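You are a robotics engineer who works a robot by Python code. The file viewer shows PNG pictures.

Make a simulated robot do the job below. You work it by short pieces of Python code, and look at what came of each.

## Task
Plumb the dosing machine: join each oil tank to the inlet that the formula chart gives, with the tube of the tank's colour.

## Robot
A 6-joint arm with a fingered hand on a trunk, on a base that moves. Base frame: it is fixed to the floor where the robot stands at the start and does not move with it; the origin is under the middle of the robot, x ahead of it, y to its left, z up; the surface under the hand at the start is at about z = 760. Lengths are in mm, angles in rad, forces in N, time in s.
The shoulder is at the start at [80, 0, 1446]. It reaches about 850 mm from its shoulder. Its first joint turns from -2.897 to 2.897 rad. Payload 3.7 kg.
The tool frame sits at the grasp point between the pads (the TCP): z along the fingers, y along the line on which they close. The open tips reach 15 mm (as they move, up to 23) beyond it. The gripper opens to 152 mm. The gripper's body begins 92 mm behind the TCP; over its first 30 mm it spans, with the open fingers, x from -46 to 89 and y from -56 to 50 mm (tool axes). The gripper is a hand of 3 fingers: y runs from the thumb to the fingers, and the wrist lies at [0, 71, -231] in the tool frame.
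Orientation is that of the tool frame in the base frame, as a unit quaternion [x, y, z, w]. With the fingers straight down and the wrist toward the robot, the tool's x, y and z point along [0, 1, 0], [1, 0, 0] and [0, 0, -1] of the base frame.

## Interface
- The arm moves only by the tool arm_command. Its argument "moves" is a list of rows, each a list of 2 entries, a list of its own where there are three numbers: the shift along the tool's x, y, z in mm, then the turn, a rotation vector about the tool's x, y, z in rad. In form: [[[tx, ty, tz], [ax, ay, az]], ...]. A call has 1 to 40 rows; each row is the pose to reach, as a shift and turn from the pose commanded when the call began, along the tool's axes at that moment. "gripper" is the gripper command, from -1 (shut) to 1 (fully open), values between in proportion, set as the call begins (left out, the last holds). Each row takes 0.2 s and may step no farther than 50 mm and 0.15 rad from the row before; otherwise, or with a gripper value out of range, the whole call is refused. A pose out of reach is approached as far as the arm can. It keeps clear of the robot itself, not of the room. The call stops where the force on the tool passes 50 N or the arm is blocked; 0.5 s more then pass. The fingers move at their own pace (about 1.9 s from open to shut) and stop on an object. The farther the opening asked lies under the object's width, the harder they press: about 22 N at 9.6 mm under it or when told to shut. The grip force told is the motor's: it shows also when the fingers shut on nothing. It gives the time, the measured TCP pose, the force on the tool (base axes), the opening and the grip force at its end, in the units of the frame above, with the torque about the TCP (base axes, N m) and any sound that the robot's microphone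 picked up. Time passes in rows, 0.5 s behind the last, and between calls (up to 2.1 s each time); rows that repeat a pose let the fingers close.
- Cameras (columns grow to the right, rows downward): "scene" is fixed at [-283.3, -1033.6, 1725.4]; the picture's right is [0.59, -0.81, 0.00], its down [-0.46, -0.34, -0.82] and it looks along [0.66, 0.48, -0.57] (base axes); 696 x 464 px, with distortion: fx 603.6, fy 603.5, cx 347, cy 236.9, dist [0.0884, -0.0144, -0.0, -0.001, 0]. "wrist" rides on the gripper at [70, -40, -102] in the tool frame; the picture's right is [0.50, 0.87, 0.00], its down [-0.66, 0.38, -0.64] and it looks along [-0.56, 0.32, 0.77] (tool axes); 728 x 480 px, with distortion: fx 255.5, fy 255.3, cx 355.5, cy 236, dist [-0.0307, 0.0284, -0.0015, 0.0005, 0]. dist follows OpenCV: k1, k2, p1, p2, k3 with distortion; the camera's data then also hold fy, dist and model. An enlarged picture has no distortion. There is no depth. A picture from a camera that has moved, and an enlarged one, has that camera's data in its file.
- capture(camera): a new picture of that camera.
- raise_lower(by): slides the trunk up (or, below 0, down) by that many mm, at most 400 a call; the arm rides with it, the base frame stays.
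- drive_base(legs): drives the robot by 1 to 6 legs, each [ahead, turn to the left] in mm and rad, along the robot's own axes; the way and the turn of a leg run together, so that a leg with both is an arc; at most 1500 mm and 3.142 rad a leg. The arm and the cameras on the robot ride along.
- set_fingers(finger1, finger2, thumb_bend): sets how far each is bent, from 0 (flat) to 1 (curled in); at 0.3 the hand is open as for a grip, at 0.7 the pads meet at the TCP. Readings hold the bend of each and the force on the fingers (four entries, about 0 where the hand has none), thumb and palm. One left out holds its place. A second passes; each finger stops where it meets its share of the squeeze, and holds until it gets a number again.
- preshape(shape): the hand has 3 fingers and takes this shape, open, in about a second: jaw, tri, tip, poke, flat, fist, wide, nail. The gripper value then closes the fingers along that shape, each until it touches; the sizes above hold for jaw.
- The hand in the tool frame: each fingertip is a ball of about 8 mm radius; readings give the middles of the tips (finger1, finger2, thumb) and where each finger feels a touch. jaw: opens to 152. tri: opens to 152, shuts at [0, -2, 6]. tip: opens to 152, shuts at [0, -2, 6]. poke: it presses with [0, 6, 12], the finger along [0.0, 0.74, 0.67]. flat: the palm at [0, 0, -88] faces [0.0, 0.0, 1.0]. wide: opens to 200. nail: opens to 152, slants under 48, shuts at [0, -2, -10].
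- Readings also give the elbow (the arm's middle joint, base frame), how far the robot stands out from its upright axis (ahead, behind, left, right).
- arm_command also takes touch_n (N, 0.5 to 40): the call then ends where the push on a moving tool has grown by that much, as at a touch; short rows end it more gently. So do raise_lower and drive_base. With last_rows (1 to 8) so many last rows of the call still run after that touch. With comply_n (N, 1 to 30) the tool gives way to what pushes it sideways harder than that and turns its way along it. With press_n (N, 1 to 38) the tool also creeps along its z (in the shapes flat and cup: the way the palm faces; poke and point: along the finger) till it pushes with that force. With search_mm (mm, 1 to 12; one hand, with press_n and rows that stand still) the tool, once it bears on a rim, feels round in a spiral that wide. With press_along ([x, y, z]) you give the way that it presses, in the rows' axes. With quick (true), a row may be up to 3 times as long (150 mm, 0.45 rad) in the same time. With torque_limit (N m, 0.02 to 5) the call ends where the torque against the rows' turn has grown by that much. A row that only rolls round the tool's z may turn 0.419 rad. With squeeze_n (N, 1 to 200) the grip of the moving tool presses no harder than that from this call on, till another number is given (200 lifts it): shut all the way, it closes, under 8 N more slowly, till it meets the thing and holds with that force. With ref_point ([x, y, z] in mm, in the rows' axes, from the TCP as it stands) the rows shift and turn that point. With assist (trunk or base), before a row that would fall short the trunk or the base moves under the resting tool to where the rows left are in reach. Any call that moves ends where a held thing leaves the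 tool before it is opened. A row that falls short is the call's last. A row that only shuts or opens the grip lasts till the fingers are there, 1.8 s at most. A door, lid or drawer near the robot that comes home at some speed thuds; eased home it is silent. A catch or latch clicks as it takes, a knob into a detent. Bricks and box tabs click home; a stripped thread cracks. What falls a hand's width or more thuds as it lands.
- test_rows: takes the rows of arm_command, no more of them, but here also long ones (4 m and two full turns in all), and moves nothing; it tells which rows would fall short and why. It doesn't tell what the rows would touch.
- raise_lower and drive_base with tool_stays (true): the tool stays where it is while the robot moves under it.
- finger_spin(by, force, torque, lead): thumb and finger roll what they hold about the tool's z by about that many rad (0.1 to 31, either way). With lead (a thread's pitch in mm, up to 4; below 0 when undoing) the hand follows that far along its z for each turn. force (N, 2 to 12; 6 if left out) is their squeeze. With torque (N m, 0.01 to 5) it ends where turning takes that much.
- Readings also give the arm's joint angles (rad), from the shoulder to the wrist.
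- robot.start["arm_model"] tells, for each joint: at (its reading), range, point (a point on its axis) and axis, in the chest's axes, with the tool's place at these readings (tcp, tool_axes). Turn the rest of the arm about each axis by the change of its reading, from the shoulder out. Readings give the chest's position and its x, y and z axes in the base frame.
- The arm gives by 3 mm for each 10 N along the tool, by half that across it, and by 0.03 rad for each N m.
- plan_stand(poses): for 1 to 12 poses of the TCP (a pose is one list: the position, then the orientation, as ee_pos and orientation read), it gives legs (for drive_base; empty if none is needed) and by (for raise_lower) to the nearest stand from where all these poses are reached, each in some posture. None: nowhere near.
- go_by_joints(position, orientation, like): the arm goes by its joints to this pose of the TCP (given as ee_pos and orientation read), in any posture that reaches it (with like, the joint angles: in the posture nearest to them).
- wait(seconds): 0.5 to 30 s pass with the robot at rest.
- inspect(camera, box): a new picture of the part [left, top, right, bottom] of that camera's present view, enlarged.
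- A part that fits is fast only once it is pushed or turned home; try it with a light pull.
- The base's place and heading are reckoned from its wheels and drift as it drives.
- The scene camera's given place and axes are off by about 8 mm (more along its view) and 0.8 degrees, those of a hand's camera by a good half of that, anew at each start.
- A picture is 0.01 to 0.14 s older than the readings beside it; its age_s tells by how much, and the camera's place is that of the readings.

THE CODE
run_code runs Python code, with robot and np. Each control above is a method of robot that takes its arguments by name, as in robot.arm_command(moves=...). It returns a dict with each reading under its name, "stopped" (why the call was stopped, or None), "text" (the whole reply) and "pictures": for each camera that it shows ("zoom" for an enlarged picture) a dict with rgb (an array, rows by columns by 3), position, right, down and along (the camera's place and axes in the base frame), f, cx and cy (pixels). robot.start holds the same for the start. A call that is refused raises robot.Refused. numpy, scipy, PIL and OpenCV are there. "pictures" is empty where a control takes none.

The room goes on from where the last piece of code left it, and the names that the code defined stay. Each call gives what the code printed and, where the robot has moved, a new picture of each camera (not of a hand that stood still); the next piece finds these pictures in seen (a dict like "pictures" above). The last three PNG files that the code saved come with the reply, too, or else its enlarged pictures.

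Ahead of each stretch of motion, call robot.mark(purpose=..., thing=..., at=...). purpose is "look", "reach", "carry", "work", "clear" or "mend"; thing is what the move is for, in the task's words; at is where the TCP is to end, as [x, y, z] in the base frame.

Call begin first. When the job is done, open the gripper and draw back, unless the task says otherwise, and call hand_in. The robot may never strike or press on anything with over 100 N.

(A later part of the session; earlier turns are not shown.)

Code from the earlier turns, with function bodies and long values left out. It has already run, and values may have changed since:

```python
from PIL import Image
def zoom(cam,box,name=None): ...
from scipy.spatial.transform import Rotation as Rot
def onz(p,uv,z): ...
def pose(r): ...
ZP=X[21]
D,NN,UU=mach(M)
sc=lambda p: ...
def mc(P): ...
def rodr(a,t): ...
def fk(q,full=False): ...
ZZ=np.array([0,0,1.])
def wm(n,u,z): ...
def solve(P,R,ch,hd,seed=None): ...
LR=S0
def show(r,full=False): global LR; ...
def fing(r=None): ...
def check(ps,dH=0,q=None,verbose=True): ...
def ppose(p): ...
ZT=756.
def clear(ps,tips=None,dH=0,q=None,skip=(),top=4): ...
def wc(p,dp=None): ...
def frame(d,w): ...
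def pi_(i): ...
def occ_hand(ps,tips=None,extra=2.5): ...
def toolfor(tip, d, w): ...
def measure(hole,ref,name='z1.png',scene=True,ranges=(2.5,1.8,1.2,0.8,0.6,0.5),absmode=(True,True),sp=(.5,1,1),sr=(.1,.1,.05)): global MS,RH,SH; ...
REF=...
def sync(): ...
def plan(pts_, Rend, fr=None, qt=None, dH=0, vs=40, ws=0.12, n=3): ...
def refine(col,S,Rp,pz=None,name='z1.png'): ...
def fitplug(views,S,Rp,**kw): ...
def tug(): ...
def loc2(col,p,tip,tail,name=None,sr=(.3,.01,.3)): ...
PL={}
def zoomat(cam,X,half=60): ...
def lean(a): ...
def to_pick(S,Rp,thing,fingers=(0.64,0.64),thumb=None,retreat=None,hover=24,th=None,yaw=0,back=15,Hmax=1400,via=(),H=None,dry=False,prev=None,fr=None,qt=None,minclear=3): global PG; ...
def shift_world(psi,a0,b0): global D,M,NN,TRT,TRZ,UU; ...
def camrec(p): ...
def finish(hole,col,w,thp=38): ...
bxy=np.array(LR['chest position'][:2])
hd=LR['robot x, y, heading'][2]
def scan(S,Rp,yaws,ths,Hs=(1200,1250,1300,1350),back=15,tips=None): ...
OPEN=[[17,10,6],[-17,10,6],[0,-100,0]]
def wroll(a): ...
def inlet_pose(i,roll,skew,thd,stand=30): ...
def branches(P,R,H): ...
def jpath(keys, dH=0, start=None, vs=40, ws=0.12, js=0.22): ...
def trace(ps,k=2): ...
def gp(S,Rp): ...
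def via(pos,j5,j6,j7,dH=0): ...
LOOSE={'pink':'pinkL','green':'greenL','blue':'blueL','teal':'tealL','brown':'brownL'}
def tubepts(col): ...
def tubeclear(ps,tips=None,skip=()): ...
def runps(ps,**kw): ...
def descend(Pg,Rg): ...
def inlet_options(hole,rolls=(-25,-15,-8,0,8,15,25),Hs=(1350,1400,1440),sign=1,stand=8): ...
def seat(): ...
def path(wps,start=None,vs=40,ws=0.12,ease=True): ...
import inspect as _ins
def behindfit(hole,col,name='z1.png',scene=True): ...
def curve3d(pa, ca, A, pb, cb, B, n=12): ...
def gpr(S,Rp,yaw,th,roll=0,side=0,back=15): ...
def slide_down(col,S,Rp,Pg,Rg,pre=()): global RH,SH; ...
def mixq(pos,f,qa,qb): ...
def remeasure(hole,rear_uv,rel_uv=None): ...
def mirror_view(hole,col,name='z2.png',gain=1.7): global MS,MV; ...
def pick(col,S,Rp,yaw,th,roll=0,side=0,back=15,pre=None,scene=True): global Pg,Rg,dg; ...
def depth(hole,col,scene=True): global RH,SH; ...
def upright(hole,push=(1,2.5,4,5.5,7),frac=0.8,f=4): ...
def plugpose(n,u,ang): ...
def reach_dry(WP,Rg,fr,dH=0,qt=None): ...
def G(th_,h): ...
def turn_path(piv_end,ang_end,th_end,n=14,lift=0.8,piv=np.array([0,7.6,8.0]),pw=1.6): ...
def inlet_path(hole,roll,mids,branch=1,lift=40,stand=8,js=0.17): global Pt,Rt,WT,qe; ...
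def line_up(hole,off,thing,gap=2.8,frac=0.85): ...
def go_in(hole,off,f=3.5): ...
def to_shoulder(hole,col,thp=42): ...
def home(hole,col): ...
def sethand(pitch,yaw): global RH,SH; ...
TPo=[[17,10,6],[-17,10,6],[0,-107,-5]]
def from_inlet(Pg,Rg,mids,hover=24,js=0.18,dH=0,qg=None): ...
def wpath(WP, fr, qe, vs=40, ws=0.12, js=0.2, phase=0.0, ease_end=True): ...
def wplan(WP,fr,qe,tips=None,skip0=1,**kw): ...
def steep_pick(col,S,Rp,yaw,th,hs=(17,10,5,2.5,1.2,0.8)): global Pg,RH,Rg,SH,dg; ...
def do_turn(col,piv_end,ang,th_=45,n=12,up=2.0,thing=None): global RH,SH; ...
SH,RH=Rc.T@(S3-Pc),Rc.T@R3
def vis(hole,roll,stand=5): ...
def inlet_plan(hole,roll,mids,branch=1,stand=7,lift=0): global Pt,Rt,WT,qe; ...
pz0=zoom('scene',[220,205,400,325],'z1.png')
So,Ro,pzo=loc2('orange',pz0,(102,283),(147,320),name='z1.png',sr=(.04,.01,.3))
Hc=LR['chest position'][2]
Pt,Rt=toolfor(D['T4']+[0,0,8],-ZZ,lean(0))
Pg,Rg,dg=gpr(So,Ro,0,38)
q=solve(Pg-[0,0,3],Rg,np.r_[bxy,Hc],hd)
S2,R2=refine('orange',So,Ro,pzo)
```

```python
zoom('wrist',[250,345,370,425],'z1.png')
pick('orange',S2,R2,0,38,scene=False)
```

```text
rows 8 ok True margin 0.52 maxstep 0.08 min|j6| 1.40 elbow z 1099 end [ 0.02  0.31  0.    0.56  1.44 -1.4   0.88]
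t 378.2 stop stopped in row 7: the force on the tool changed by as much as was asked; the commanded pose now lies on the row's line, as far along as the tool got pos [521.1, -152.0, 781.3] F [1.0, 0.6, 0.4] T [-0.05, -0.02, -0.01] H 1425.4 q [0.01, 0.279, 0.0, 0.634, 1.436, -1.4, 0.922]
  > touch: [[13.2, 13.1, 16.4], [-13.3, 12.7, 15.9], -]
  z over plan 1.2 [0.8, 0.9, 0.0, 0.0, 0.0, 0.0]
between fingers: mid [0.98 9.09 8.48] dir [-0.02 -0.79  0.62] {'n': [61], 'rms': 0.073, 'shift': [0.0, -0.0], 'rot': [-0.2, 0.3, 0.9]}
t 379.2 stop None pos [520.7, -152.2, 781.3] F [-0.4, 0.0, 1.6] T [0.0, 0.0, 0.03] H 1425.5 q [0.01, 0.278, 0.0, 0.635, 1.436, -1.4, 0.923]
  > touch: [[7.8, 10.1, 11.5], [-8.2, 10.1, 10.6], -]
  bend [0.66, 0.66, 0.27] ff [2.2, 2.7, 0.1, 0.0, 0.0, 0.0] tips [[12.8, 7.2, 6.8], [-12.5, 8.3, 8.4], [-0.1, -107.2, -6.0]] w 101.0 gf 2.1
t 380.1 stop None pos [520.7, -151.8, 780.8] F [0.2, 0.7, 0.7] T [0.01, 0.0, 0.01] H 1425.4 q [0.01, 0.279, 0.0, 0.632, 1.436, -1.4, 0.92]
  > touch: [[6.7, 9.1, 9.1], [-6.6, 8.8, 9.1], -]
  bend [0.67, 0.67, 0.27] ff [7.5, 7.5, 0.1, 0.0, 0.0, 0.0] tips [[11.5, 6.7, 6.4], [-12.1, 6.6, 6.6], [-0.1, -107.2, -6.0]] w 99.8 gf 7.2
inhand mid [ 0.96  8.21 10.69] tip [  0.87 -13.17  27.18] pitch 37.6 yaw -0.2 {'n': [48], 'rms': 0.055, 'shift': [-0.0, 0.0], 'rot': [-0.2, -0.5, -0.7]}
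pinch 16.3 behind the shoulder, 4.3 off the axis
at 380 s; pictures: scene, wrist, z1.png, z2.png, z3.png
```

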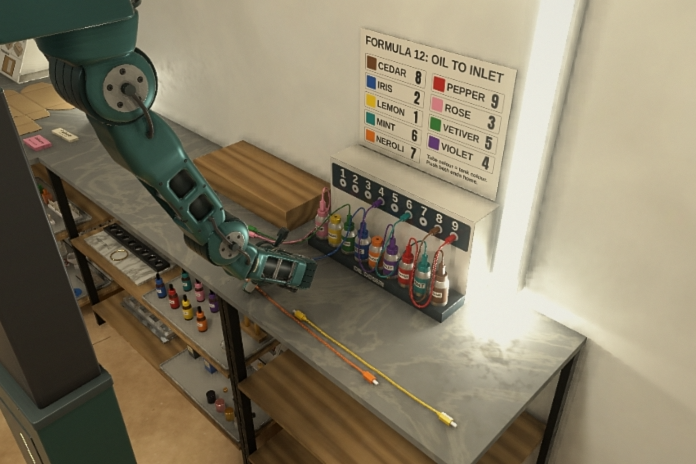

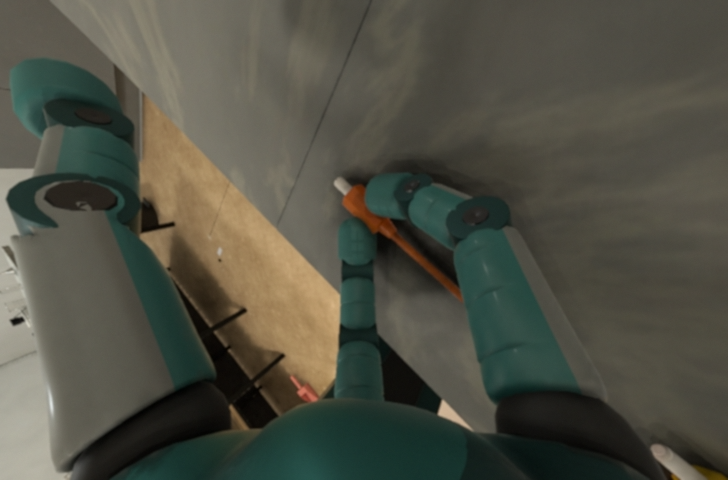

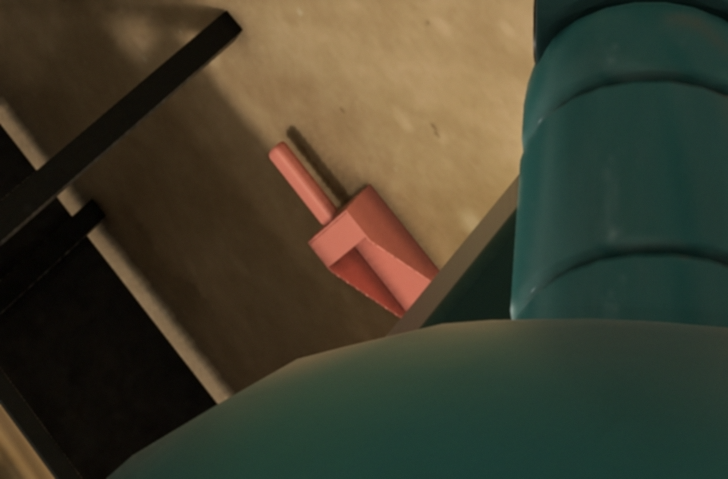

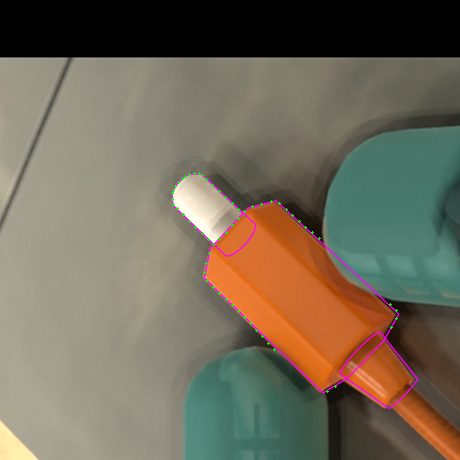

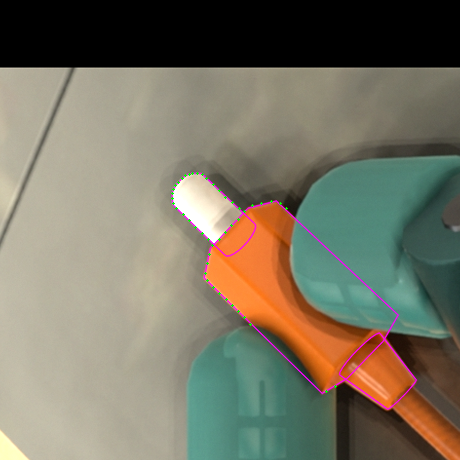

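```python
WT=lean(-5);Pt,Rt=toolfor(D['T4']+[0,0,8],-ZZ,WT);P,R=sync()
WP=[P+[0,0,42]+12*UU,wm(-215,-120,ZT+175),wm(-85,-35,ZT+280),Pt+42*WT+[0,0,40],Pt+14*WT+[0,0,8],Pt]
W=plan(WP,Rt,[0.02,0.2,0.6,0.95,1,1]);ps=path(W);ok,q=check(ps);c=clear(ps[2:]);trace(ps,1);tubeclear(ps)
print([mc(p+r@[0,-107,-5]).round().tolist() for p,r in ps[-6:]])
f=zoomat('scene',D['T4']+[0,0,15],45);Image.fromarray(f['rgb']).save('z1.png')
```

```text
rows 22 ok True margin -0.17 maxstep 0.29 min|j6| 1.44 elbow z 1088 end [-0.02  0.36  0.    1.3  -0.02 -1.44  0.13]
  clear [('f25', 'plugT5', np.float64(14.0), 19), ('f14', 'plugT3', np.float64(14.5), 19), ('f24', 'plugT5', np.float64(14.7), 19), ('f15', 'plugT3', np.float64(14.9), 19)]
[[-246, -186, 44], [-244, -173, 81], [-237, -156, 115], [-227, -139, 146], [-217, -123, 171], [-204, -108, 192], [-186, -94, 213], [-165, -81, 232], [-143, -68, 249], [-122, -57, 263], [-103, -47, 274], [-89, -38, 279], [-81, -31, 279], [-77, -25, 272], [-73, -20, 260], [-70, -16, 243], [-66, -11, 222], [-59, -6, 198], [-45, -3, 173], [-31, -1, 159], [-21, -1, 152], [-14, 0, 148], [-14, 0, 148]]
  tubes [(14, 'blue', 'f13', 21), (57, 'green', 'f12', 21), (142, 'pink', 'cam', 21)]
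[[-141.0, -41.0, 912.0], [-132.0, -25.0, 882.0], [-115.0, -13.0, 853.0], [-101.0, -9.0, 838.0], [-90.0, -7.0, 830.0], [-83.0, -7.0, 826.0]]
at 380 s; pictures: z1.png
```

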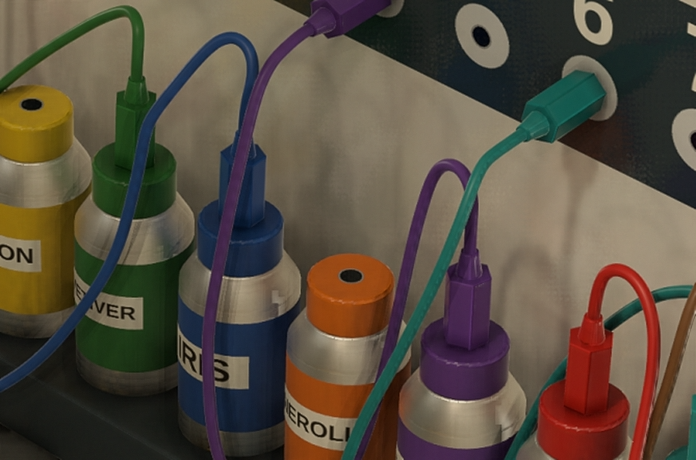

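```python
def via_c(pos,w,qp):
    ch=np.array(LR['chest position']);Pl=rodr(ZZ,LR['robot x, y, heading'][2]).T@(pos-ch);q=np.array(qp,float);q[4:]=w[4:]
    for _ in range(80):
        p,r,J=fk(q,True);e=Pl-p
        if np.linalg.norm(e)<0.02: break
        A=np.array([np.cross(J[i][1],p-J[i][0]) for i in(0,1,3)]).T;dq=np.linalg.solve(A.T@A+20*np.eye(3),A.T@e);q[[0,1,3]]+=dq*min(1,0.15/max(1e-9,np.abs(dq).max()))
    assert np.linalg.norm(fk(q)[0]-Pl)<1,'via out of reach'
    return q
_src=_ins.getsource(wpath).replace("Q=np.array([mixq(fp(x),float(ff(x)),qa,qe) for x in s]);","Q=[qa]\n    for x in s[1:]: Q.append(via_c(fp(x),qa+(qe-qa)*float(ff(x)),Q[-1]))\n    Q=np.array(Q);assert np.abs(Q[-1]-qe).max()<0.03,('ends elsewhere',Q[-1]);")
exec(_src);WPATH_SRC=_src
qe=solve(Pt,Rt,np.r_[bxy,LR['chest position'][2]],hd)
try:
    ps,c=wplan(WP,[0.02,0.2,0.6,0.95,1,1],qe,skip0=2)
    P,R=pose(LR);pp=[(P,R)]+ps;print(max(Rot.from_matrix(b[1]@a[1].T).magnitude() for a,b in zip(pp[:-1],pp[1:])),[np.round([(r@RH[:,0])@v for v in (NN,UU,ZZ)],1).tolist() for p,r in ps[::3]])
except AssertionError as e: print(e)
```

```text
phase 0 rows 26 j6 near 0 [-1.4 -1.4] margin 0.52 every row is in reach
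[[-246, -190, 30], [-246, -185, 45], [-245, -178, 66], [-243, -169, 88], [-238, -159, 109], [-233, -148, 129], [-226, -137, 149], [-219, -125, 167], [-210, -113, 185], [-196, -102, 202], [-179, -90, 219], [-160, -79, 235], [-140, -68, 250], [-120, -57, 264], [-102, -47, 274], [-87, -37, 280], [-80, -29, 277], [-75, -23, 265], [-71, -17, 249], [-67, -12, 230], [-63, -8, 208], [-54, -3, 185], [-39, -2, 166], [-27, -1, 155], [-19, -1, 150], [-14, 0, 148], [-14, 0, 148]]
  clear [('f25', 'plugT5', np.float64(14.0), 23), ('f14', 'plugT3', np.float64(14.5), 23), ('f24', 'plugT5', np.float64(14.7), 23), ('f15', 'plugT3', np.float64(14.9), 23)]
0.11672095296386932 [[0.1, -1.0, 0.0], [0.1, -1.0, -0.0], [0.1, -1.0, -0.2], [0.2, -0.9, -0.4], [0.3, -0.8, -0.6], [0.3, -0.6, -0.7], [0.3, -0.3, -0.9], [0.1, -0.1, -1.0], [0.0, -0.0, -1.0]]
at 380 s; pictures: scene, wrist
```

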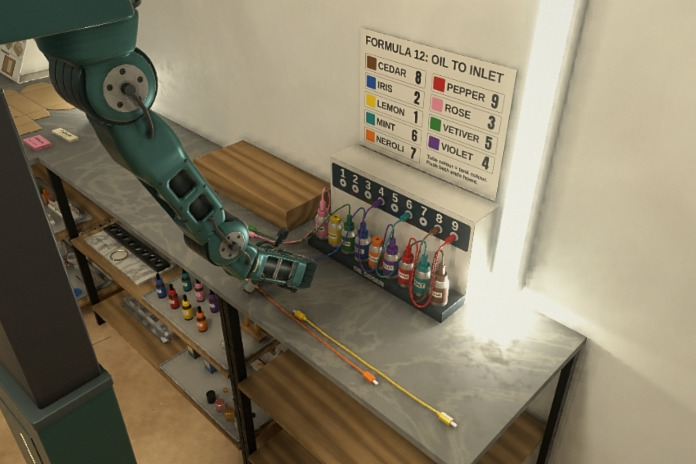

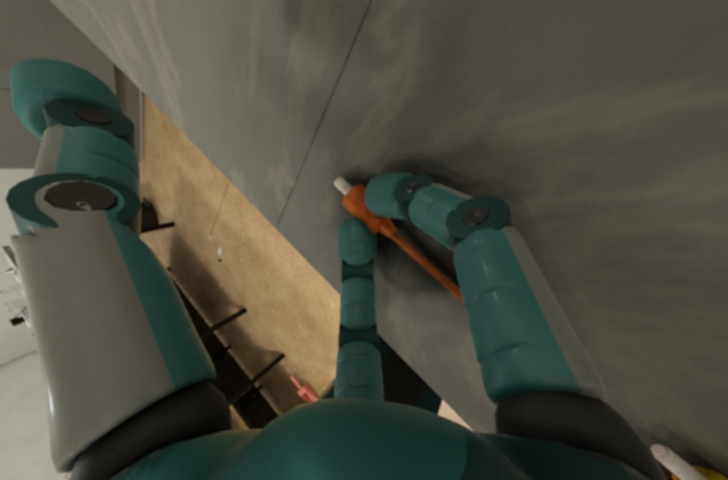

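```python
WP=[P+[0,0,42]+12*UU,wm(-215,-120,ZT+165),wm(-88,-35,ZT+258),Pt+42*WT+[0,0,36],Pt+14*WT+[0,0,8],Pt]
ps,c=wplan(WP,[0.02,0.2,0.6,0.95,1,1],qe,skip0=2);assert ps and c>8
robot.mark(purpose='carry',thing='orange tube plug to the neroli tank',at=Pt.tolist())
runps(ps);fing()
off=measure('T4',REF['orange'])
pz0=zoom('scene',[280,290,460,410],'z2.png')
```

```text
phase 0 rows 25 j6 near 0 [-1.4 -1.4] margin 0.57 every row is in reach
[[-246, -190, 30], [-246, -185, 46], [-245, -178, 67], [-242, -168, 89], [-237, -157, 109], [-231, -146, 128], [-224, -134, 146], [-216, -121, 163], [-205, -109, 180], [-189, -97, 196], [-171, -85, 211], [-152, -73, 226], [-131, -62, 239], [-112, -50, 250], [-95, -40, 257], [-85, -32, 257], [-78, -25, 250], [-74, -19, 238], [-70, -14, 223], [-65, -9, 205], [-56, -4, 185], [-40, -2, 166], [-28, -1, 156], [-19, -1, 150], [-14, 0, 148], [-14, 0, 148]]
  clear [('f25', 'plugT5', np.float64(14.0), 22), ('f14', 'plugT3', np.float64(14.5), 22), ('f24', 'plugT5', np.float64(14.7), 22), ('f15', 'plugT3', np.float64(14.9), 22)]
t 385.6 stop None pos [722.6, -375.2, 905.2] F [-0.2, 0.7, 0.0] T [0.02, -0.03, 0.03] H 1425.4 q [-0.031, 0.367, 0.0, 1.281, -0.028, -1.438, 0.133]
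  > touch: [[7.3, 9.7, 9.6], [-6.9, 8.5, 8.7], -]
  bend [0.67, 0.67, 0.27] ff [6.4, 6.5, 0.0, 0.0, 0.1, 0.0] tips [[11.5, 6.7, 6.4], [-12.1, 6.6, 6.6], [-0.1, -107.2, -6.0]] w 99.8 gf 6.7
inhand tip [  0.85 -13.13  27.52] pitch 36.8 yaw -0.4 {'n': [46, 38], 'rms': 0.067, 'shift': [-0.0, 0.0, -0.11, 0.63], 'rot': [1.9, -0.8, 0.2]} hole w 0.53 r 3.51 s 0.60 r 3.35
  hole-tip (n,u,z) wrist+pose [-2.35 -0.09 -7.81]
  hole-tip (n,u,z) two views  [-2.49 -0.17 -7.71] skew [0.3, 0.3] [0.3, 0.3]
  plug dir (n,u,z) [-0.02  0.   -1.  ] pose [ 722.75 -376.64  907.34] [722.6, -375.2, 905.2]
at 386 s; pictures: scene, wrist, z1.png, z2.png
```

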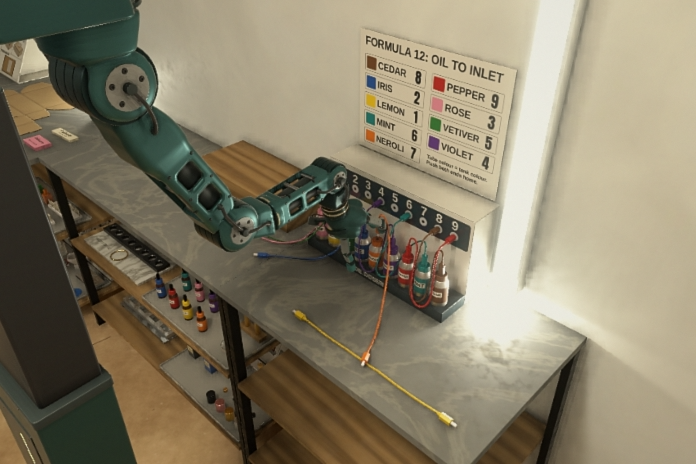

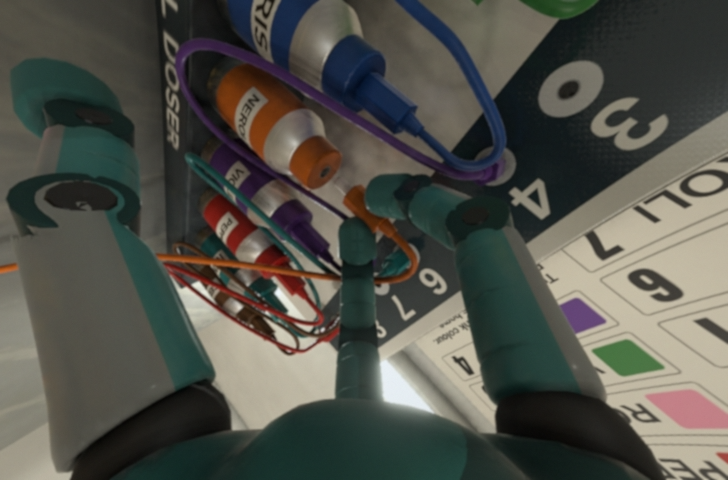

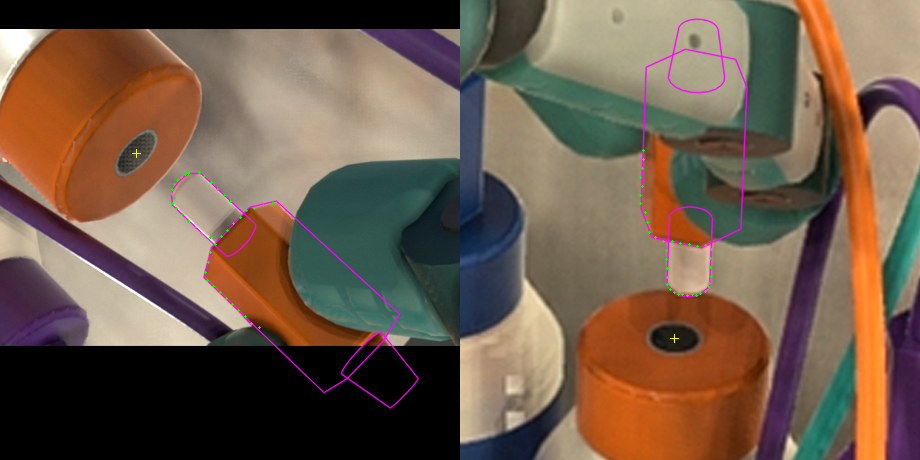

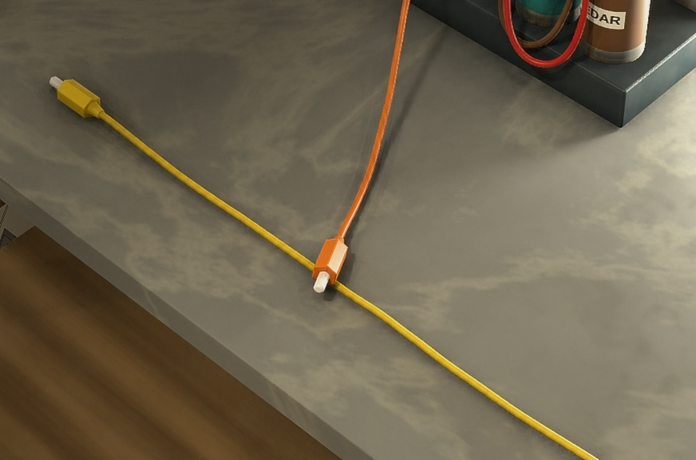

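```python
line_up('T4',off,'orange tube plug into the neroli tank',gap=3.2)
off=measure('T4',REF['orange'])
if np.linalg.norm(off[:2])<1.6: go_in('T4',off,f=4)
```

```text
t 386.8 stop None pos [720.2, -373.2, 901.5] F [-0.2, -0.3, 0.0] T [0.01, -0.01, -0.01] H 1425.4 q [-0.031, 0.349, 0.0, 1.283, -0.023, -1.405, 0.133]
  > touch: [[7.1, 8.5, 9.2], [-6.5, 9.9, 9.6], -]
inhand tip [  0.8  -13.19  27.6 ] pitch 36.5 yaw -0.3 {'n': [48, 34], 'rms': 0.057, 'shift': [0.0, -0.0, 0.11, 0.2], 'rot': [1.5, -0.3, -0.1]} hole w 0.29 r 3.53 s 0.61 r 3.33
  hole-tip (n,u,z) wrist+pose [-0.22  0.55 -3.52]
  hole-tip (n,u,z) two views  [-0.37  0.45 -3.38] skew [0.1, 0.1] [0.1, 0.1]
  plug dir (n,u,z) [-0.01 -0.   -1.  ] pose [ 720.34 -375.89  903.36] [720.2, -373.2, 901.5]
t 389.1 stop stopped in row 9: the force on the tool changed by as much as was asked; the commanded pose now lies on the row's line, as far along as the tool got pos [719.5, -376.2, 893.1] F [-0.1, -1.1, -1.8] T [-0.01, -0.02, -0.02] H 1425.4 q [-0.028, 0.347, 0.0, 1.251, -0.024, -1.367, 0.131]
  > touch: [[6.2, 8.1, 12.9], [-5.7, 7.8, 12.0], -]
  bend [0.68, 0.68, 0.27] ff [7.3, 7.2, 0.1, 0.0, 0.0, 0.0] tips [[9.8, 6.3, 6.5], [-10.6, 5.7, 5.3], [-0.1, -107.2, -6.0]] w 98.8 gf 6.6
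moved 4.462511146316842 deep by the arm
at 389 s; pictures: scene, wrist, z1.png, z2.png
```

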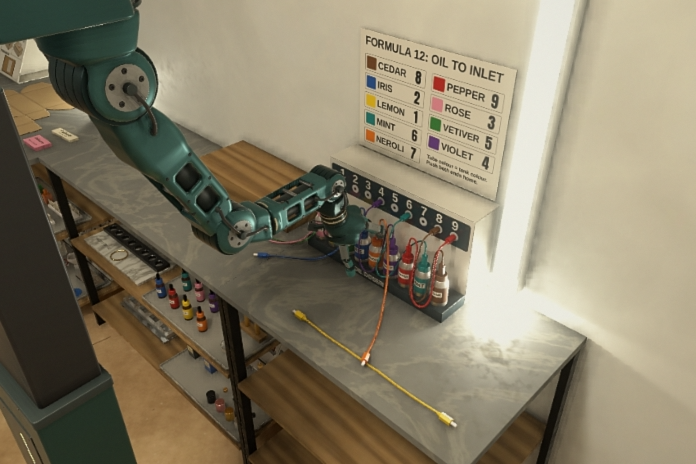

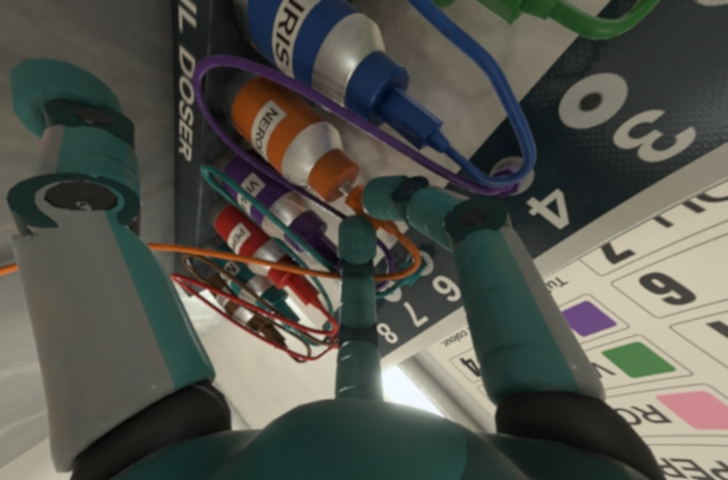

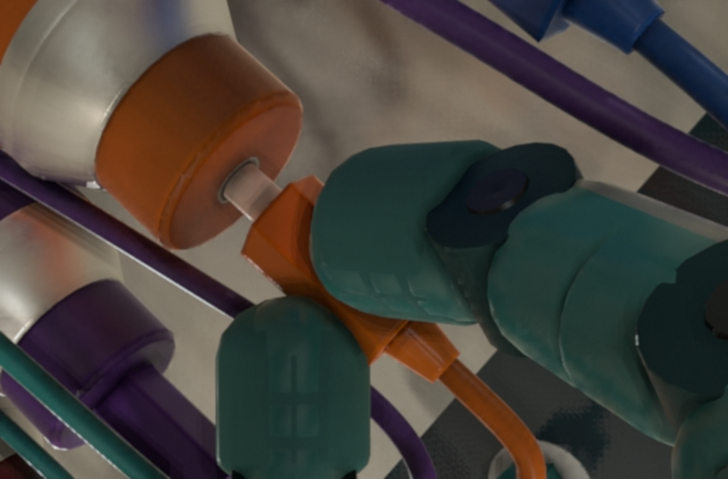

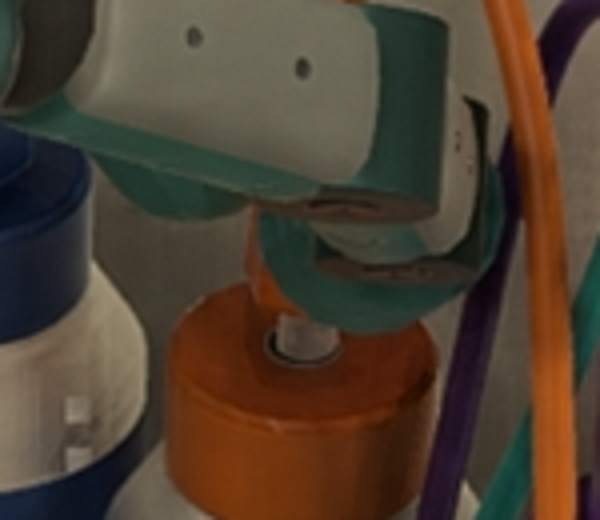

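```python
depth('T4','orange',scene=False)
upright('T4',push=(0.8,2,3.5,5,6.5),frac=0.6);depth('T4','orange',scene=False);
```

```text
shoulder-hole [1.34 1.31 7.83] dir [-0.09 -0.02 -1.  ] {'n': [40], 'rms': 0.079, 'shift': [-0.0, 0.0], 'rot': [8.4, -5.3, -0.3]}
pinch 15.7 behind the shoulder, 8.9 off the axis
rows 5 ok True margin 0.67 maxstep 0.04 min|j6| 1.28 elbow z 1111 end [-0.03  0.31  0.    1.25 -0.04 -1.28  0.14]
  clear [('f14', 'plugT3', np.float64(6.2), 4), ('f24', 'plugT5', np.float64(7.1), 4), ('f16', 'caps', np.float64(8.8), 4), ('f26', 'caps', np.float64(9.7), 4)]
t 390.6 stop stopped in row 5: the force on the tool changed by as much as was asked; the commanded pose now lies on the row's line, as far along as the tool got pos [717.6, -375.8, 892.4] F [0.1, -0.2, -0.6] T [-0.02, 0.02, 0.03] H 1425.4 q [-0.038, 0.318, 0.0, 1.264, -0.042, -1.302, 0.143]
  > touch: [[5.1, 7.4, 11.7], [-5.8, 7.7, 11.7], -]
  bend [0.68, 0.68, 0.27] ff [7.3, 7.4, 0.0, 0.1, 0.0, 0.0] tips [[9.8, 6.3, 6.5], [-10.6, 5.7, 5.3], [-0.1, -107.2, -6.0]] w 98.8 gf 7.1
shoulder-hole [0.15 1.15 4.83] dir [-0.05  0.01 -1.  ] {'n': [42], 'rms': 0.075, 'shift': [0.0, -0.0], 'rot': [-1.2, 0.3, 1.3]}
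pinch 15.2 behind the shoulder, 8.5 off the axis
at 391 s; pictures: scene, wrist, z1.png
```

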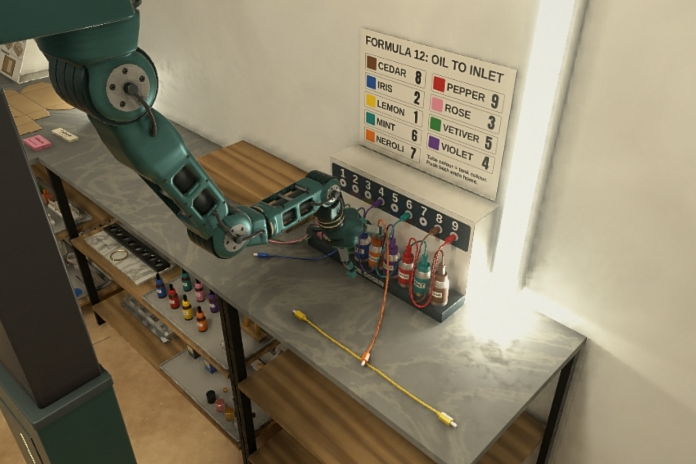

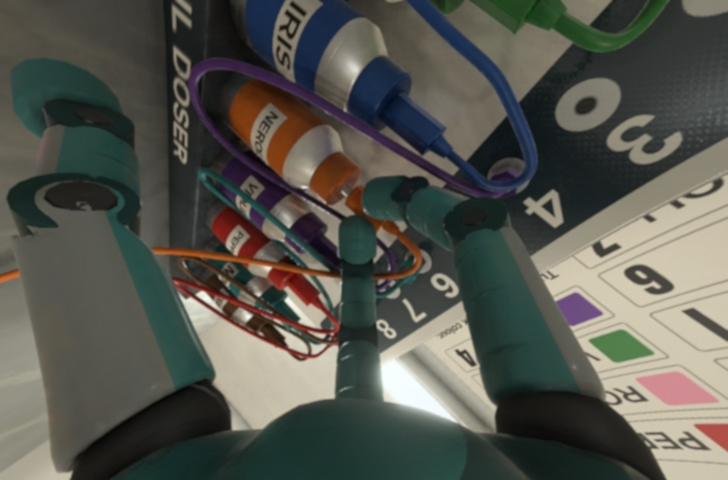

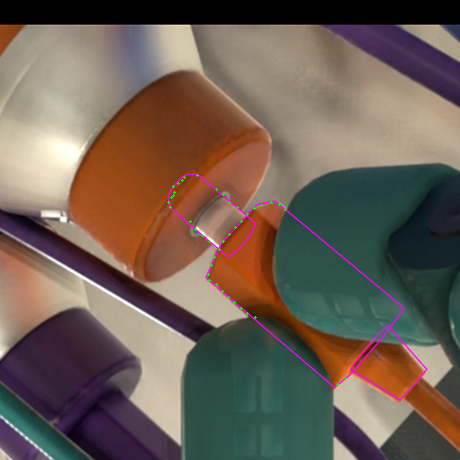

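```python
to_shoulder('T4','orange',thp=38)
```

```text
t 391.6 stop None pos [719.2, -376.2, 891.5] F [-0.7, 0.3, 0.4] T [-0.01, -0.02, -0.02] H 1425.4 q [-0.037, 0.316, 0.0, 1.264, -0.042, -1.302, 0.141]
shoulder-hole [2.11 1.39 6.23] moved in hand [-0.11  0.15  0.92] dir [-0.01 -0.03 -1.  ] {'n': [57], 'rms': 0.051, 'shift': [0.0, -0.0], 'rot': [-2.9, 1.2, -2.9]}
rows 2 ok True margin 0.56 maxstep 0.07 min|j6| 1.37 elbow z 1117 end [-0.02  0.38  0.    1.27 -0.03 -1.44  0.13]
  clear [('f25', 'plugT5', np.float64(4.4), 2), ('f24', 'plugT5', np.float64(5.2), 2), ('f14', 'plugT3', np.float64(7.0), 2), ('f15', 'plugT3', np.float64(8.2), 2)]
t 392.5 stop None pos [725.7, -376.9, 910.2] F [0.0, 0.7, 0.4] T [-0.01, 0.0, 0.05] H 1425.4 q [-0.028, 0.379, 0.0, 1.272, -0.024, -1.438, 0.129]
t 393.6 stop None pos [726.4, -377.6, 909.4] F [1.3, 0.7, -0.1] T [0.03, -0.01, 0.0] H 1425.5 q [-0.028, 0.379, 0.0, 1.271, -0.024, -1.436, 0.129]
  > touch: [[4.7, -2.6, 9.4], -, -]
  bend [0.72, 0.72, 0.26] ff [1.7, 0.1, 0.0, 0.0, 0.0, 0.0] tips [[5.6, 2.8, -0.2], [-5.8, 5.1, 0.1], [0.4, -106.9, -5.6]] w 95.1 gf 1.0
at 394 s; pictures: scene, wrist, z1.png, z2.png, z3.png
```

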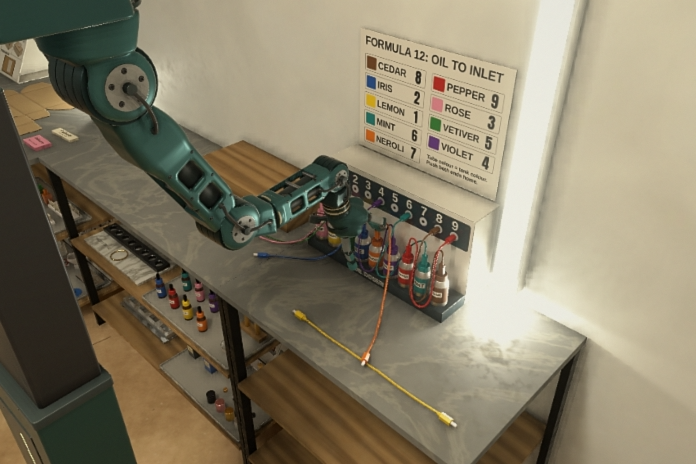

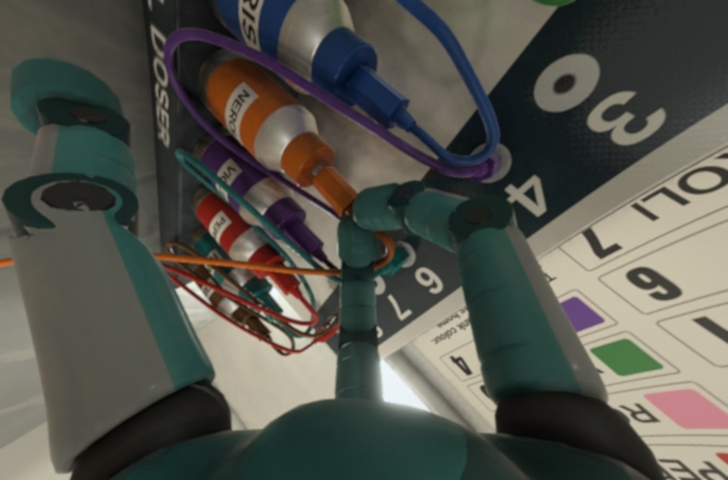

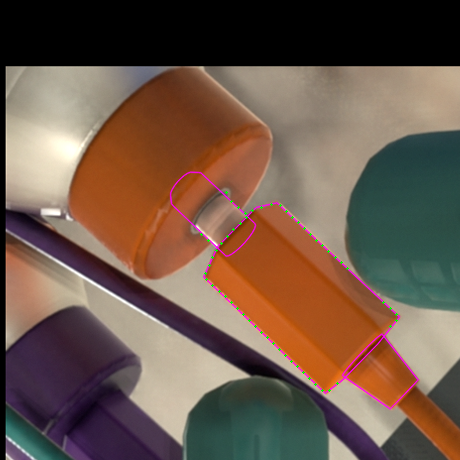

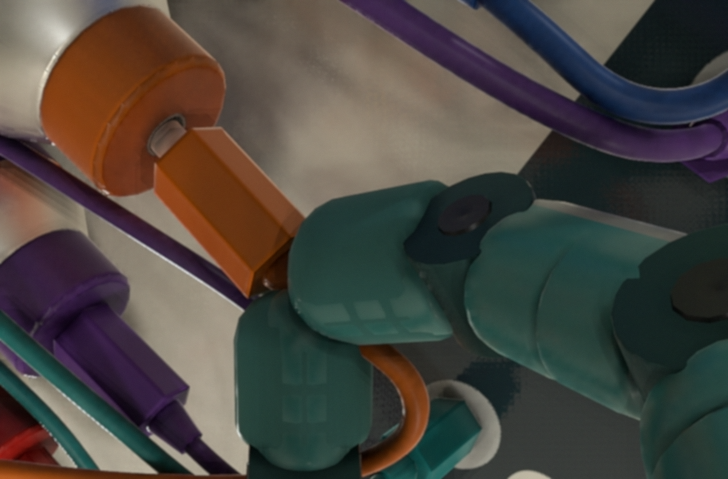

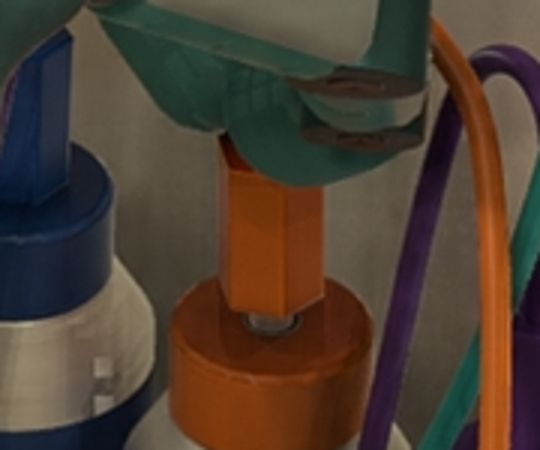

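```python
home('T4','orange')
pz0=zoom('scene',[320,325,420,392],'z1.png')
```

```text
t 396.2 stop stopped in row 9: the force on the tool changed by as much as was asked; the commanded pose now lies on the row's line, as far along as the tool got pos [731.9, -377.5, 903.3] F [1.3, 0.3, 3.8] T [0.0, -0.04, -0.05] H 1424.0 q [-0.03, 0.382, 0.0, 1.225, -0.026, -1.368, 0.131]
  > touch: [[5.4, -3.0, 7.0], [-5.5, -1.9, 6.9], -]
  > heard: snap
went 7.3
  bend [0.73, 0.73, 0.3] ff [2.5, 1.7, 0.0, 0.0, 0.0, 0.0] tips [[5.8, 3.2, -1.5], [-6.0, 4.0, -0.5], [-0.1, -103.7, -3.7]] w 92.8 gf 2.1
t 397.1 stop stopped in row 3: the held thing left the tool; the commanded pose is now the measured one pos [731.1, -377.8, 904.5] F [-0.1, 1.0, -3.8] T [0.01, 0.05, -0.01] H 1424.7 q [-0.028, 0.38, 0.0, 1.241, -0.024, -1.393, 0.129]
['T0', 'T2', 'T3', 'T7', 'T8', 'I7', 'T6', 'I8', 'T5', 'I3', 'I5', 'T4']
at 397 s; pictures: scene, wrist, z2.png, z3.png, z1.png
```

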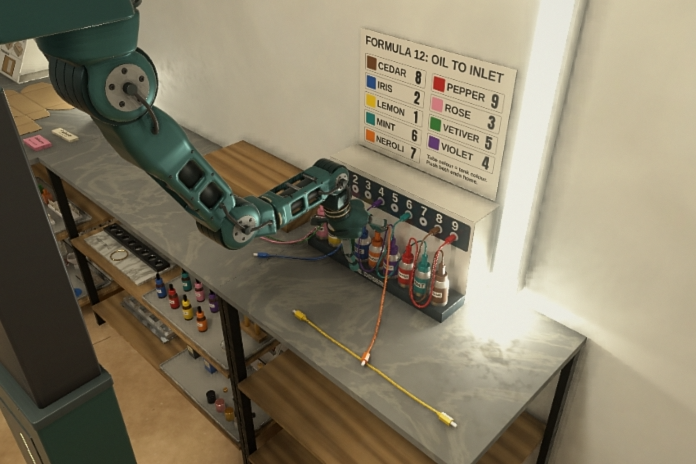

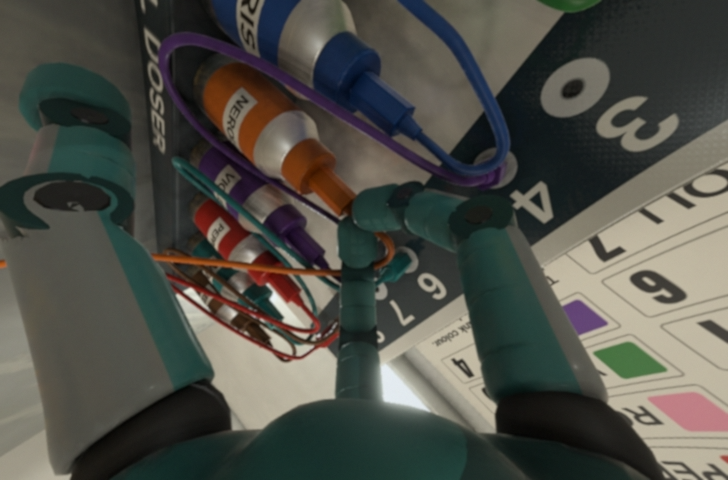

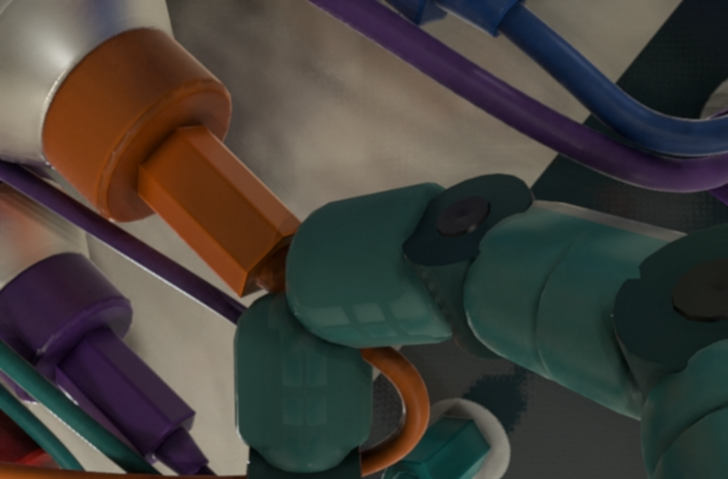

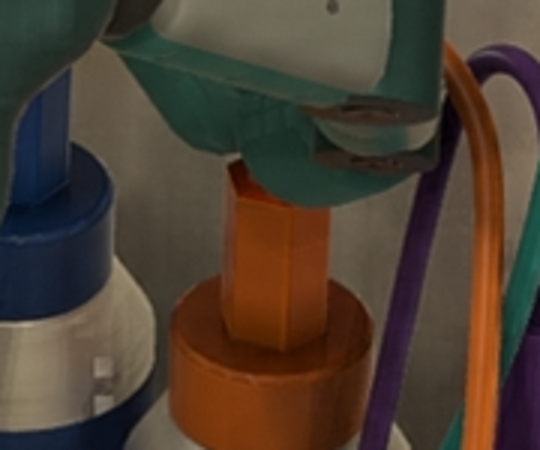

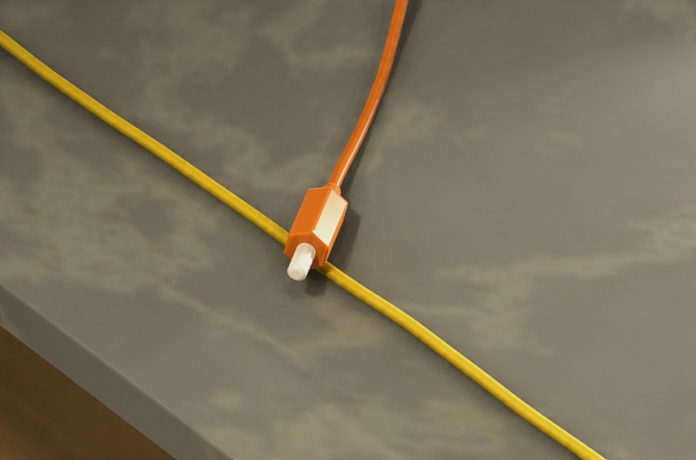

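```python
c0=sc(pz0);a_=onz(c0,(297,272),ZP+6);b_=onz(c0,(334,188),ZP-0.5);d_=(a_-b_)/np.linalg.norm(a_-b_)
pzo=zoomat('scene',a_-18*d_,58)
So,Ro,inf=fitplug([(pzo,sc(pzo))],a_-12*d_,frame(d_,ZZ),sp=(5,5,.3),sr=(.2,.03,.3),ref=REF['orange'],name='z1.png',ranges=(5,3.5,2.5,1.5,1,.7,.6),absmode=[True])
print(mc(So)-[0,0,ZT],Ro[:,0]@NN,Ro[:,0]@UU,Ro[2,0],pi_(inf));PL['orangeR']=(So,Ro,pzo);LOOSE['orange']='orangeR'
YT=np.array([onz(c0,p_,ZT+2) for p_ in [(100,105),(200,178),(280,236),(335,274),(400,318),(500,390)]]);print(np.array([mc(y)[:2] for y in YT]).round(1))
Sf=So.copy();Sf[2]=ZP+1.5;Rf=frame(Ro[:,0]*[1,1,0],ZZ)
scan(Sf,Rf,(0,6),(0.01,6,12,18,24),Hs=(1380,1400,LR['chest position'][2]),tips=OPEN,back=17)
for n_,u_,an in [(-205,175,180-0),(-205,175,180-10),(-200,175,180-20)]:
    print('end',an);scan(*plugpose(n_,u_,an),(0,),(42,),Hs=(1380,1400,LR['chest position'][2]),tips=OPEN)
```

```text
[-245.55  185.58   10.72] -0.880409035553703 0.45440766958808443 0.13562300665788568 {'n': [75], 'rms': 0.05, 'shift': [0.0, 0.0], 'rot': [1.7, 0.8, -0.2]}
[[-239.5   89.3]
 [-240.3  135.1]
 [-240.8  170.3]
 [-240.5  193.4]
 [-240.   219.8]
 [-240.4  260.4]]
0 0.01 ['1380 m0.11 j4 1.0', '1400 m0.20 j4 0.9', '1424 m0.33 j4 0.7']  clear [('th6', 'bench', np.float64(13.7), 0), ('th5', 'bench', np.float64(17.6), 0)]
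0 6 ['1380 m0.10 j4 0.9', '1400 m0.20 j4 0.7', '--']  clear [('th6', 'bench', np.float64(23.1), 0), ('th5', 'bench', np.float64(27.7), 0)]
0 12 ['1380 m0.13 j4 0.6', '--', '--']  clear [('th6', 'bench', np.float64(33.1), 0), ('th5', 'bench', np.float64(37.8), 0)]
0 18 ['--', '--', '--']
0 24 ['--', '--', '--']
6 0.01 ['1380 m0.15 j4 1.1', '1400 m0.23 j4 0.9', '1424 m0.36 j4 0.7']  clear [('th6', 'bench', np.float64(10.9), 0), ('th5', 'bench', np.float64(16.4), 0)]
6 6 ['1380 m0.13 j4 0.9', '1400 m0.22 j4 0.8', '1424 m0.39 j4 0.4']  clear [('th6', 'bench', np.float64(21.5), 0), ('th5', 'bench', np.float64(27.1), 0)]
6 12 ['1380 m0.14 j4 0.7', '1400 m0.30 j4 0.4', '--']  clear [('th6', 'bench', np.float64(32.3), 0), ('th5', 'bench', np.float64(37.7), 0)]
6 18 ['--', '--', '--']
6 24 ['--', '--', '--']
end 180
0 42 ['1380 m0.41 j4 0.5', '--', '--']  clear [('body', 'bench', np.float64(57.2), 0), ('th6', 'bench', np.float64(79.0), 0)]
end 170
0 42 ['1380 m0.53 j4 0.8', '1400 m0.54 j4 0.6', '--']  clear [('body', 'bench', np.float64(57.2), 0), ('th6', 'bench', np.float64(79.0), 0)]
end 160
0 42 ['1380 m0.69 j4 1.0', '1400 m0.69 j4 0.8', '1424 m0.49 j4 0.5']  clear [('body', 'bench', np.float64(57.2), 0), ('th6', 'bench', np.float64(79.0), 0)]
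at 397 s; pictures: z1.png
```

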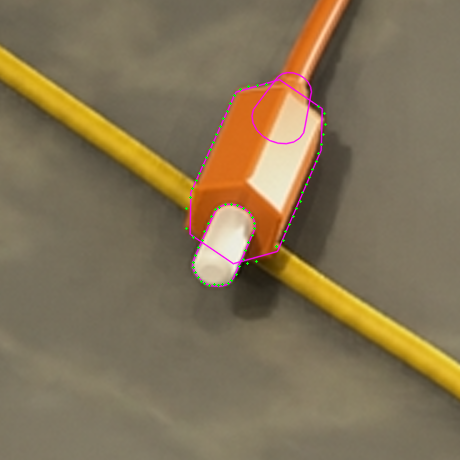

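```python
Hc=LR['chest position'][2]
for n_,u_,an in [(-205,210,158),(-212,205,158),(-212,205,152)]:
    print('end',n_,an);scan(*plugpose(n_,u_,an),(0,),(42,45),Hs=(Hc,),tips=OPEN)
sethand(40,6);inlet_options('I6',rolls=(-10,0,10,20),Hs=(Hc,),sign=-1)
Pg,Rg,dg=gpr(Sf,Rf,2,1,0,0,17);P,R=sync()
W=reach_dry([P+42*WT+[0,0,8],wm(-165,70,ZT+125),Pg+[0,0,26]],Rg,[0.08,0.65,1])
```

```text
end -205 158
0 42 ['1424 m0.63 j4 0.7']  clear [('body', 'bench', np.float64(57.2), 0), ('th6', 'bench', np.float64(79.0), 0)]
0 45 ['1424 m0.46 j4 0.5']  clear [('body', 'bench', np.float64(52.9), 0), ('wrist', 'bench', np.float64(78.2), 0)]
end -212 158
0 42 ['1424 m0.67 j4 0.7']  clear [('body', 'bench', np.float64(57.2), 0), ('th6', 'bench', np.float64(79.0), 0)]
0 45 ['1424 m0.53 j4 0.6']  clear [('body', 'bench', np.float64(52.9), 0), ('wrist', 'bench', np.float64(78.2), 0)]
end -212 152
0 42 ['1424 m0.79 j4 0.8']  clear [('body', 'bench', np.float64(57.2), 0), ('th6', 'bench', np.float64(79.0), 0)]
0 45 ['1424 m0.69 j4 0.7']  clear [('body', 'bench', np.float64(52.9), 0), ('wrist', 'bench', np.float64(78.3), 0)]
1424.7 -10 m0.59 [ 0.21  0.3   0.    1.31 -2.27  0.35 -1.07] thumb over top 12 n 100
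1424.7 0 m0.55 [ 0.28  0.32  0.    1.27 -2.07  0.41 -1.1 ] thumb over top 15 n 100
1424.7 10 m0.49 [ 0.34  0.35  0.    1.2  -1.88  0.47 -1.13] thumb over top 15 n 100
1424.7 20 m0.43 [ 0.39  0.38  0.    1.11 -1.69  0.53 -1.16] thumb over top 12 n 100
rows 14 ok True margin -0.04 maxstep 0.13 min|j6| 1.49 elbow z 1100 end [ 0.36  0.42  0.    0.92 -0.53 -1.82 -0.86]
  clear [('f16', 'bench', np.float64(29.6), 11), ('f26', 'bench', np.float64(29.6), 11), ('f15', 'bench', np.float64(34.4), 11), ('f25', 'bench', np.float64(34.4), 11)]
  tubes [(24, 'orange', 'f26', 0), (70, 'blue', 'f14', 0), (98, 'green', 'f14', 0)]
[[-26, -4, 151], [-85, 8, 150], [-122, 32, 142], [-156, 62, 129], [-197, 107, 102], [-224, 154, 66], [-236, 177, 48], [-239, 183, 44]]
at 397 s; pictures: none, as the robot has not moved
```

```python
robot.mark(purpose='clear',thing='orange tube plug in the neroli tank',at=(P+42*WT).tolist())
show(robot.set_fingers(finger1=0.64,finger2=0.64))
P,R=sync();qg=solve(Pg+[0,0,26],Rg,np.r_[bxy,LR['chest position'][2]],hd)
WP=[P+42*WT+[0,0,4],wm(-165,60,ZT+112),Pg+[0,0,26]]
ps,c=wplan(WP,[0.06,0.6,1],qg,tips=TPo,skip0=2);tubeclear(ps[2:],tips=TPo)
P,R=pose(LR);pp=[(P,R)]+ps;assert c>8 and max(Rot.from_matrix(b[1]@a[1].T).magnitude() for a,b in zip(pp[:-1],pp[1:]))<0.15
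robot.mark(purpose='reach',thing='orange tube free plug',at=Pg.tolist())
runps(ps);fing()
c1=zoomat('wrist',So-3*Ro[:,0],61);Pc,Rc=ppose(c1)
S2,R2,inf=fitplug([(c1,wc(c1))],So,Ro,sp=(3,3,.4),sr=(.1,.03,.15),occ=occ_hand((Pc,Rc),extra=0.5),ref=REF['orange'],name='z1.png')
print(mc(S2)-[0,0,ZT],R2[:,0]@NN,R2[:,0]@UU,R2[2,0],pi_(inf));zoom('wrist',[250,100,520,330],'z2.png')
```

```text
t 397.9 stop None pos [730.9, -377.1, 904.9] F [-0.7, 1.1, 0.2] T [-0.03, 0.0, 0.0] H 1424.8 q [-0.031, 0.38, 0.0, 1.244, -0.026, -1.395, 0.131]
phase 0 rows 14 j6 near 0 [-1.41 -1.44] margin 0.19 every row is in reach
[[-29, -5, 149], [-66, 0, 149], [-92, 11, 143], [-114, 22, 136], [-133, 35, 128], [-153, 50, 118], [-173, 68, 107], [-193, 90, 94], [-209, 115, 80], [-222, 140, 67], [-230, 159, 57], [-235, 171, 50], [-237, 179, 46], [-239, 183, 44], [-239, 183, 44]]
  clear [('f26', 'bench', np.float64(29.4), 11), ('f16', 'bench', np.float64(29.7), 11), ('f25', 'bench', np.float64(34.2), 11), ('f15', 'bench', np.float64(34.6), 11)]
  tubes [(28, 'orange', 'f26', 0), (81, 'blue', 'f14', 0), (108, 'green', 'f14', 0)]
t 401.3 stop None pos [470.6, -525.2, 804.1] F [-0.4, -0.1, 0.2] T [0.02, 0.03, -0.03] H 1424.5 q [0.356, 0.438, 0.0, 0.881, -0.536, -1.812, -0.857]
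  bend [0.64, 0.64, 0.26] ff [0.0, 0.0, 0.1, 0.0, 0.0, 0.0] tips [[17.0, 10.7, 6.0], [-16.8, 9.9, 6.0], [-0.2, -106.7, -5.6]] w 103.5 gf 0.1
[-244.31  185.41   10.96] -0.8690172628469855 0.47509879713812864 0.13816703598122282 {'n': [76], 'rms': 0.071, 'shift': [-0.0, -0.0], 'rot': [-5.5, -0.2, 1.4]}
at 401 s; pictures: scene, wrist, z1.png, z2.png
```

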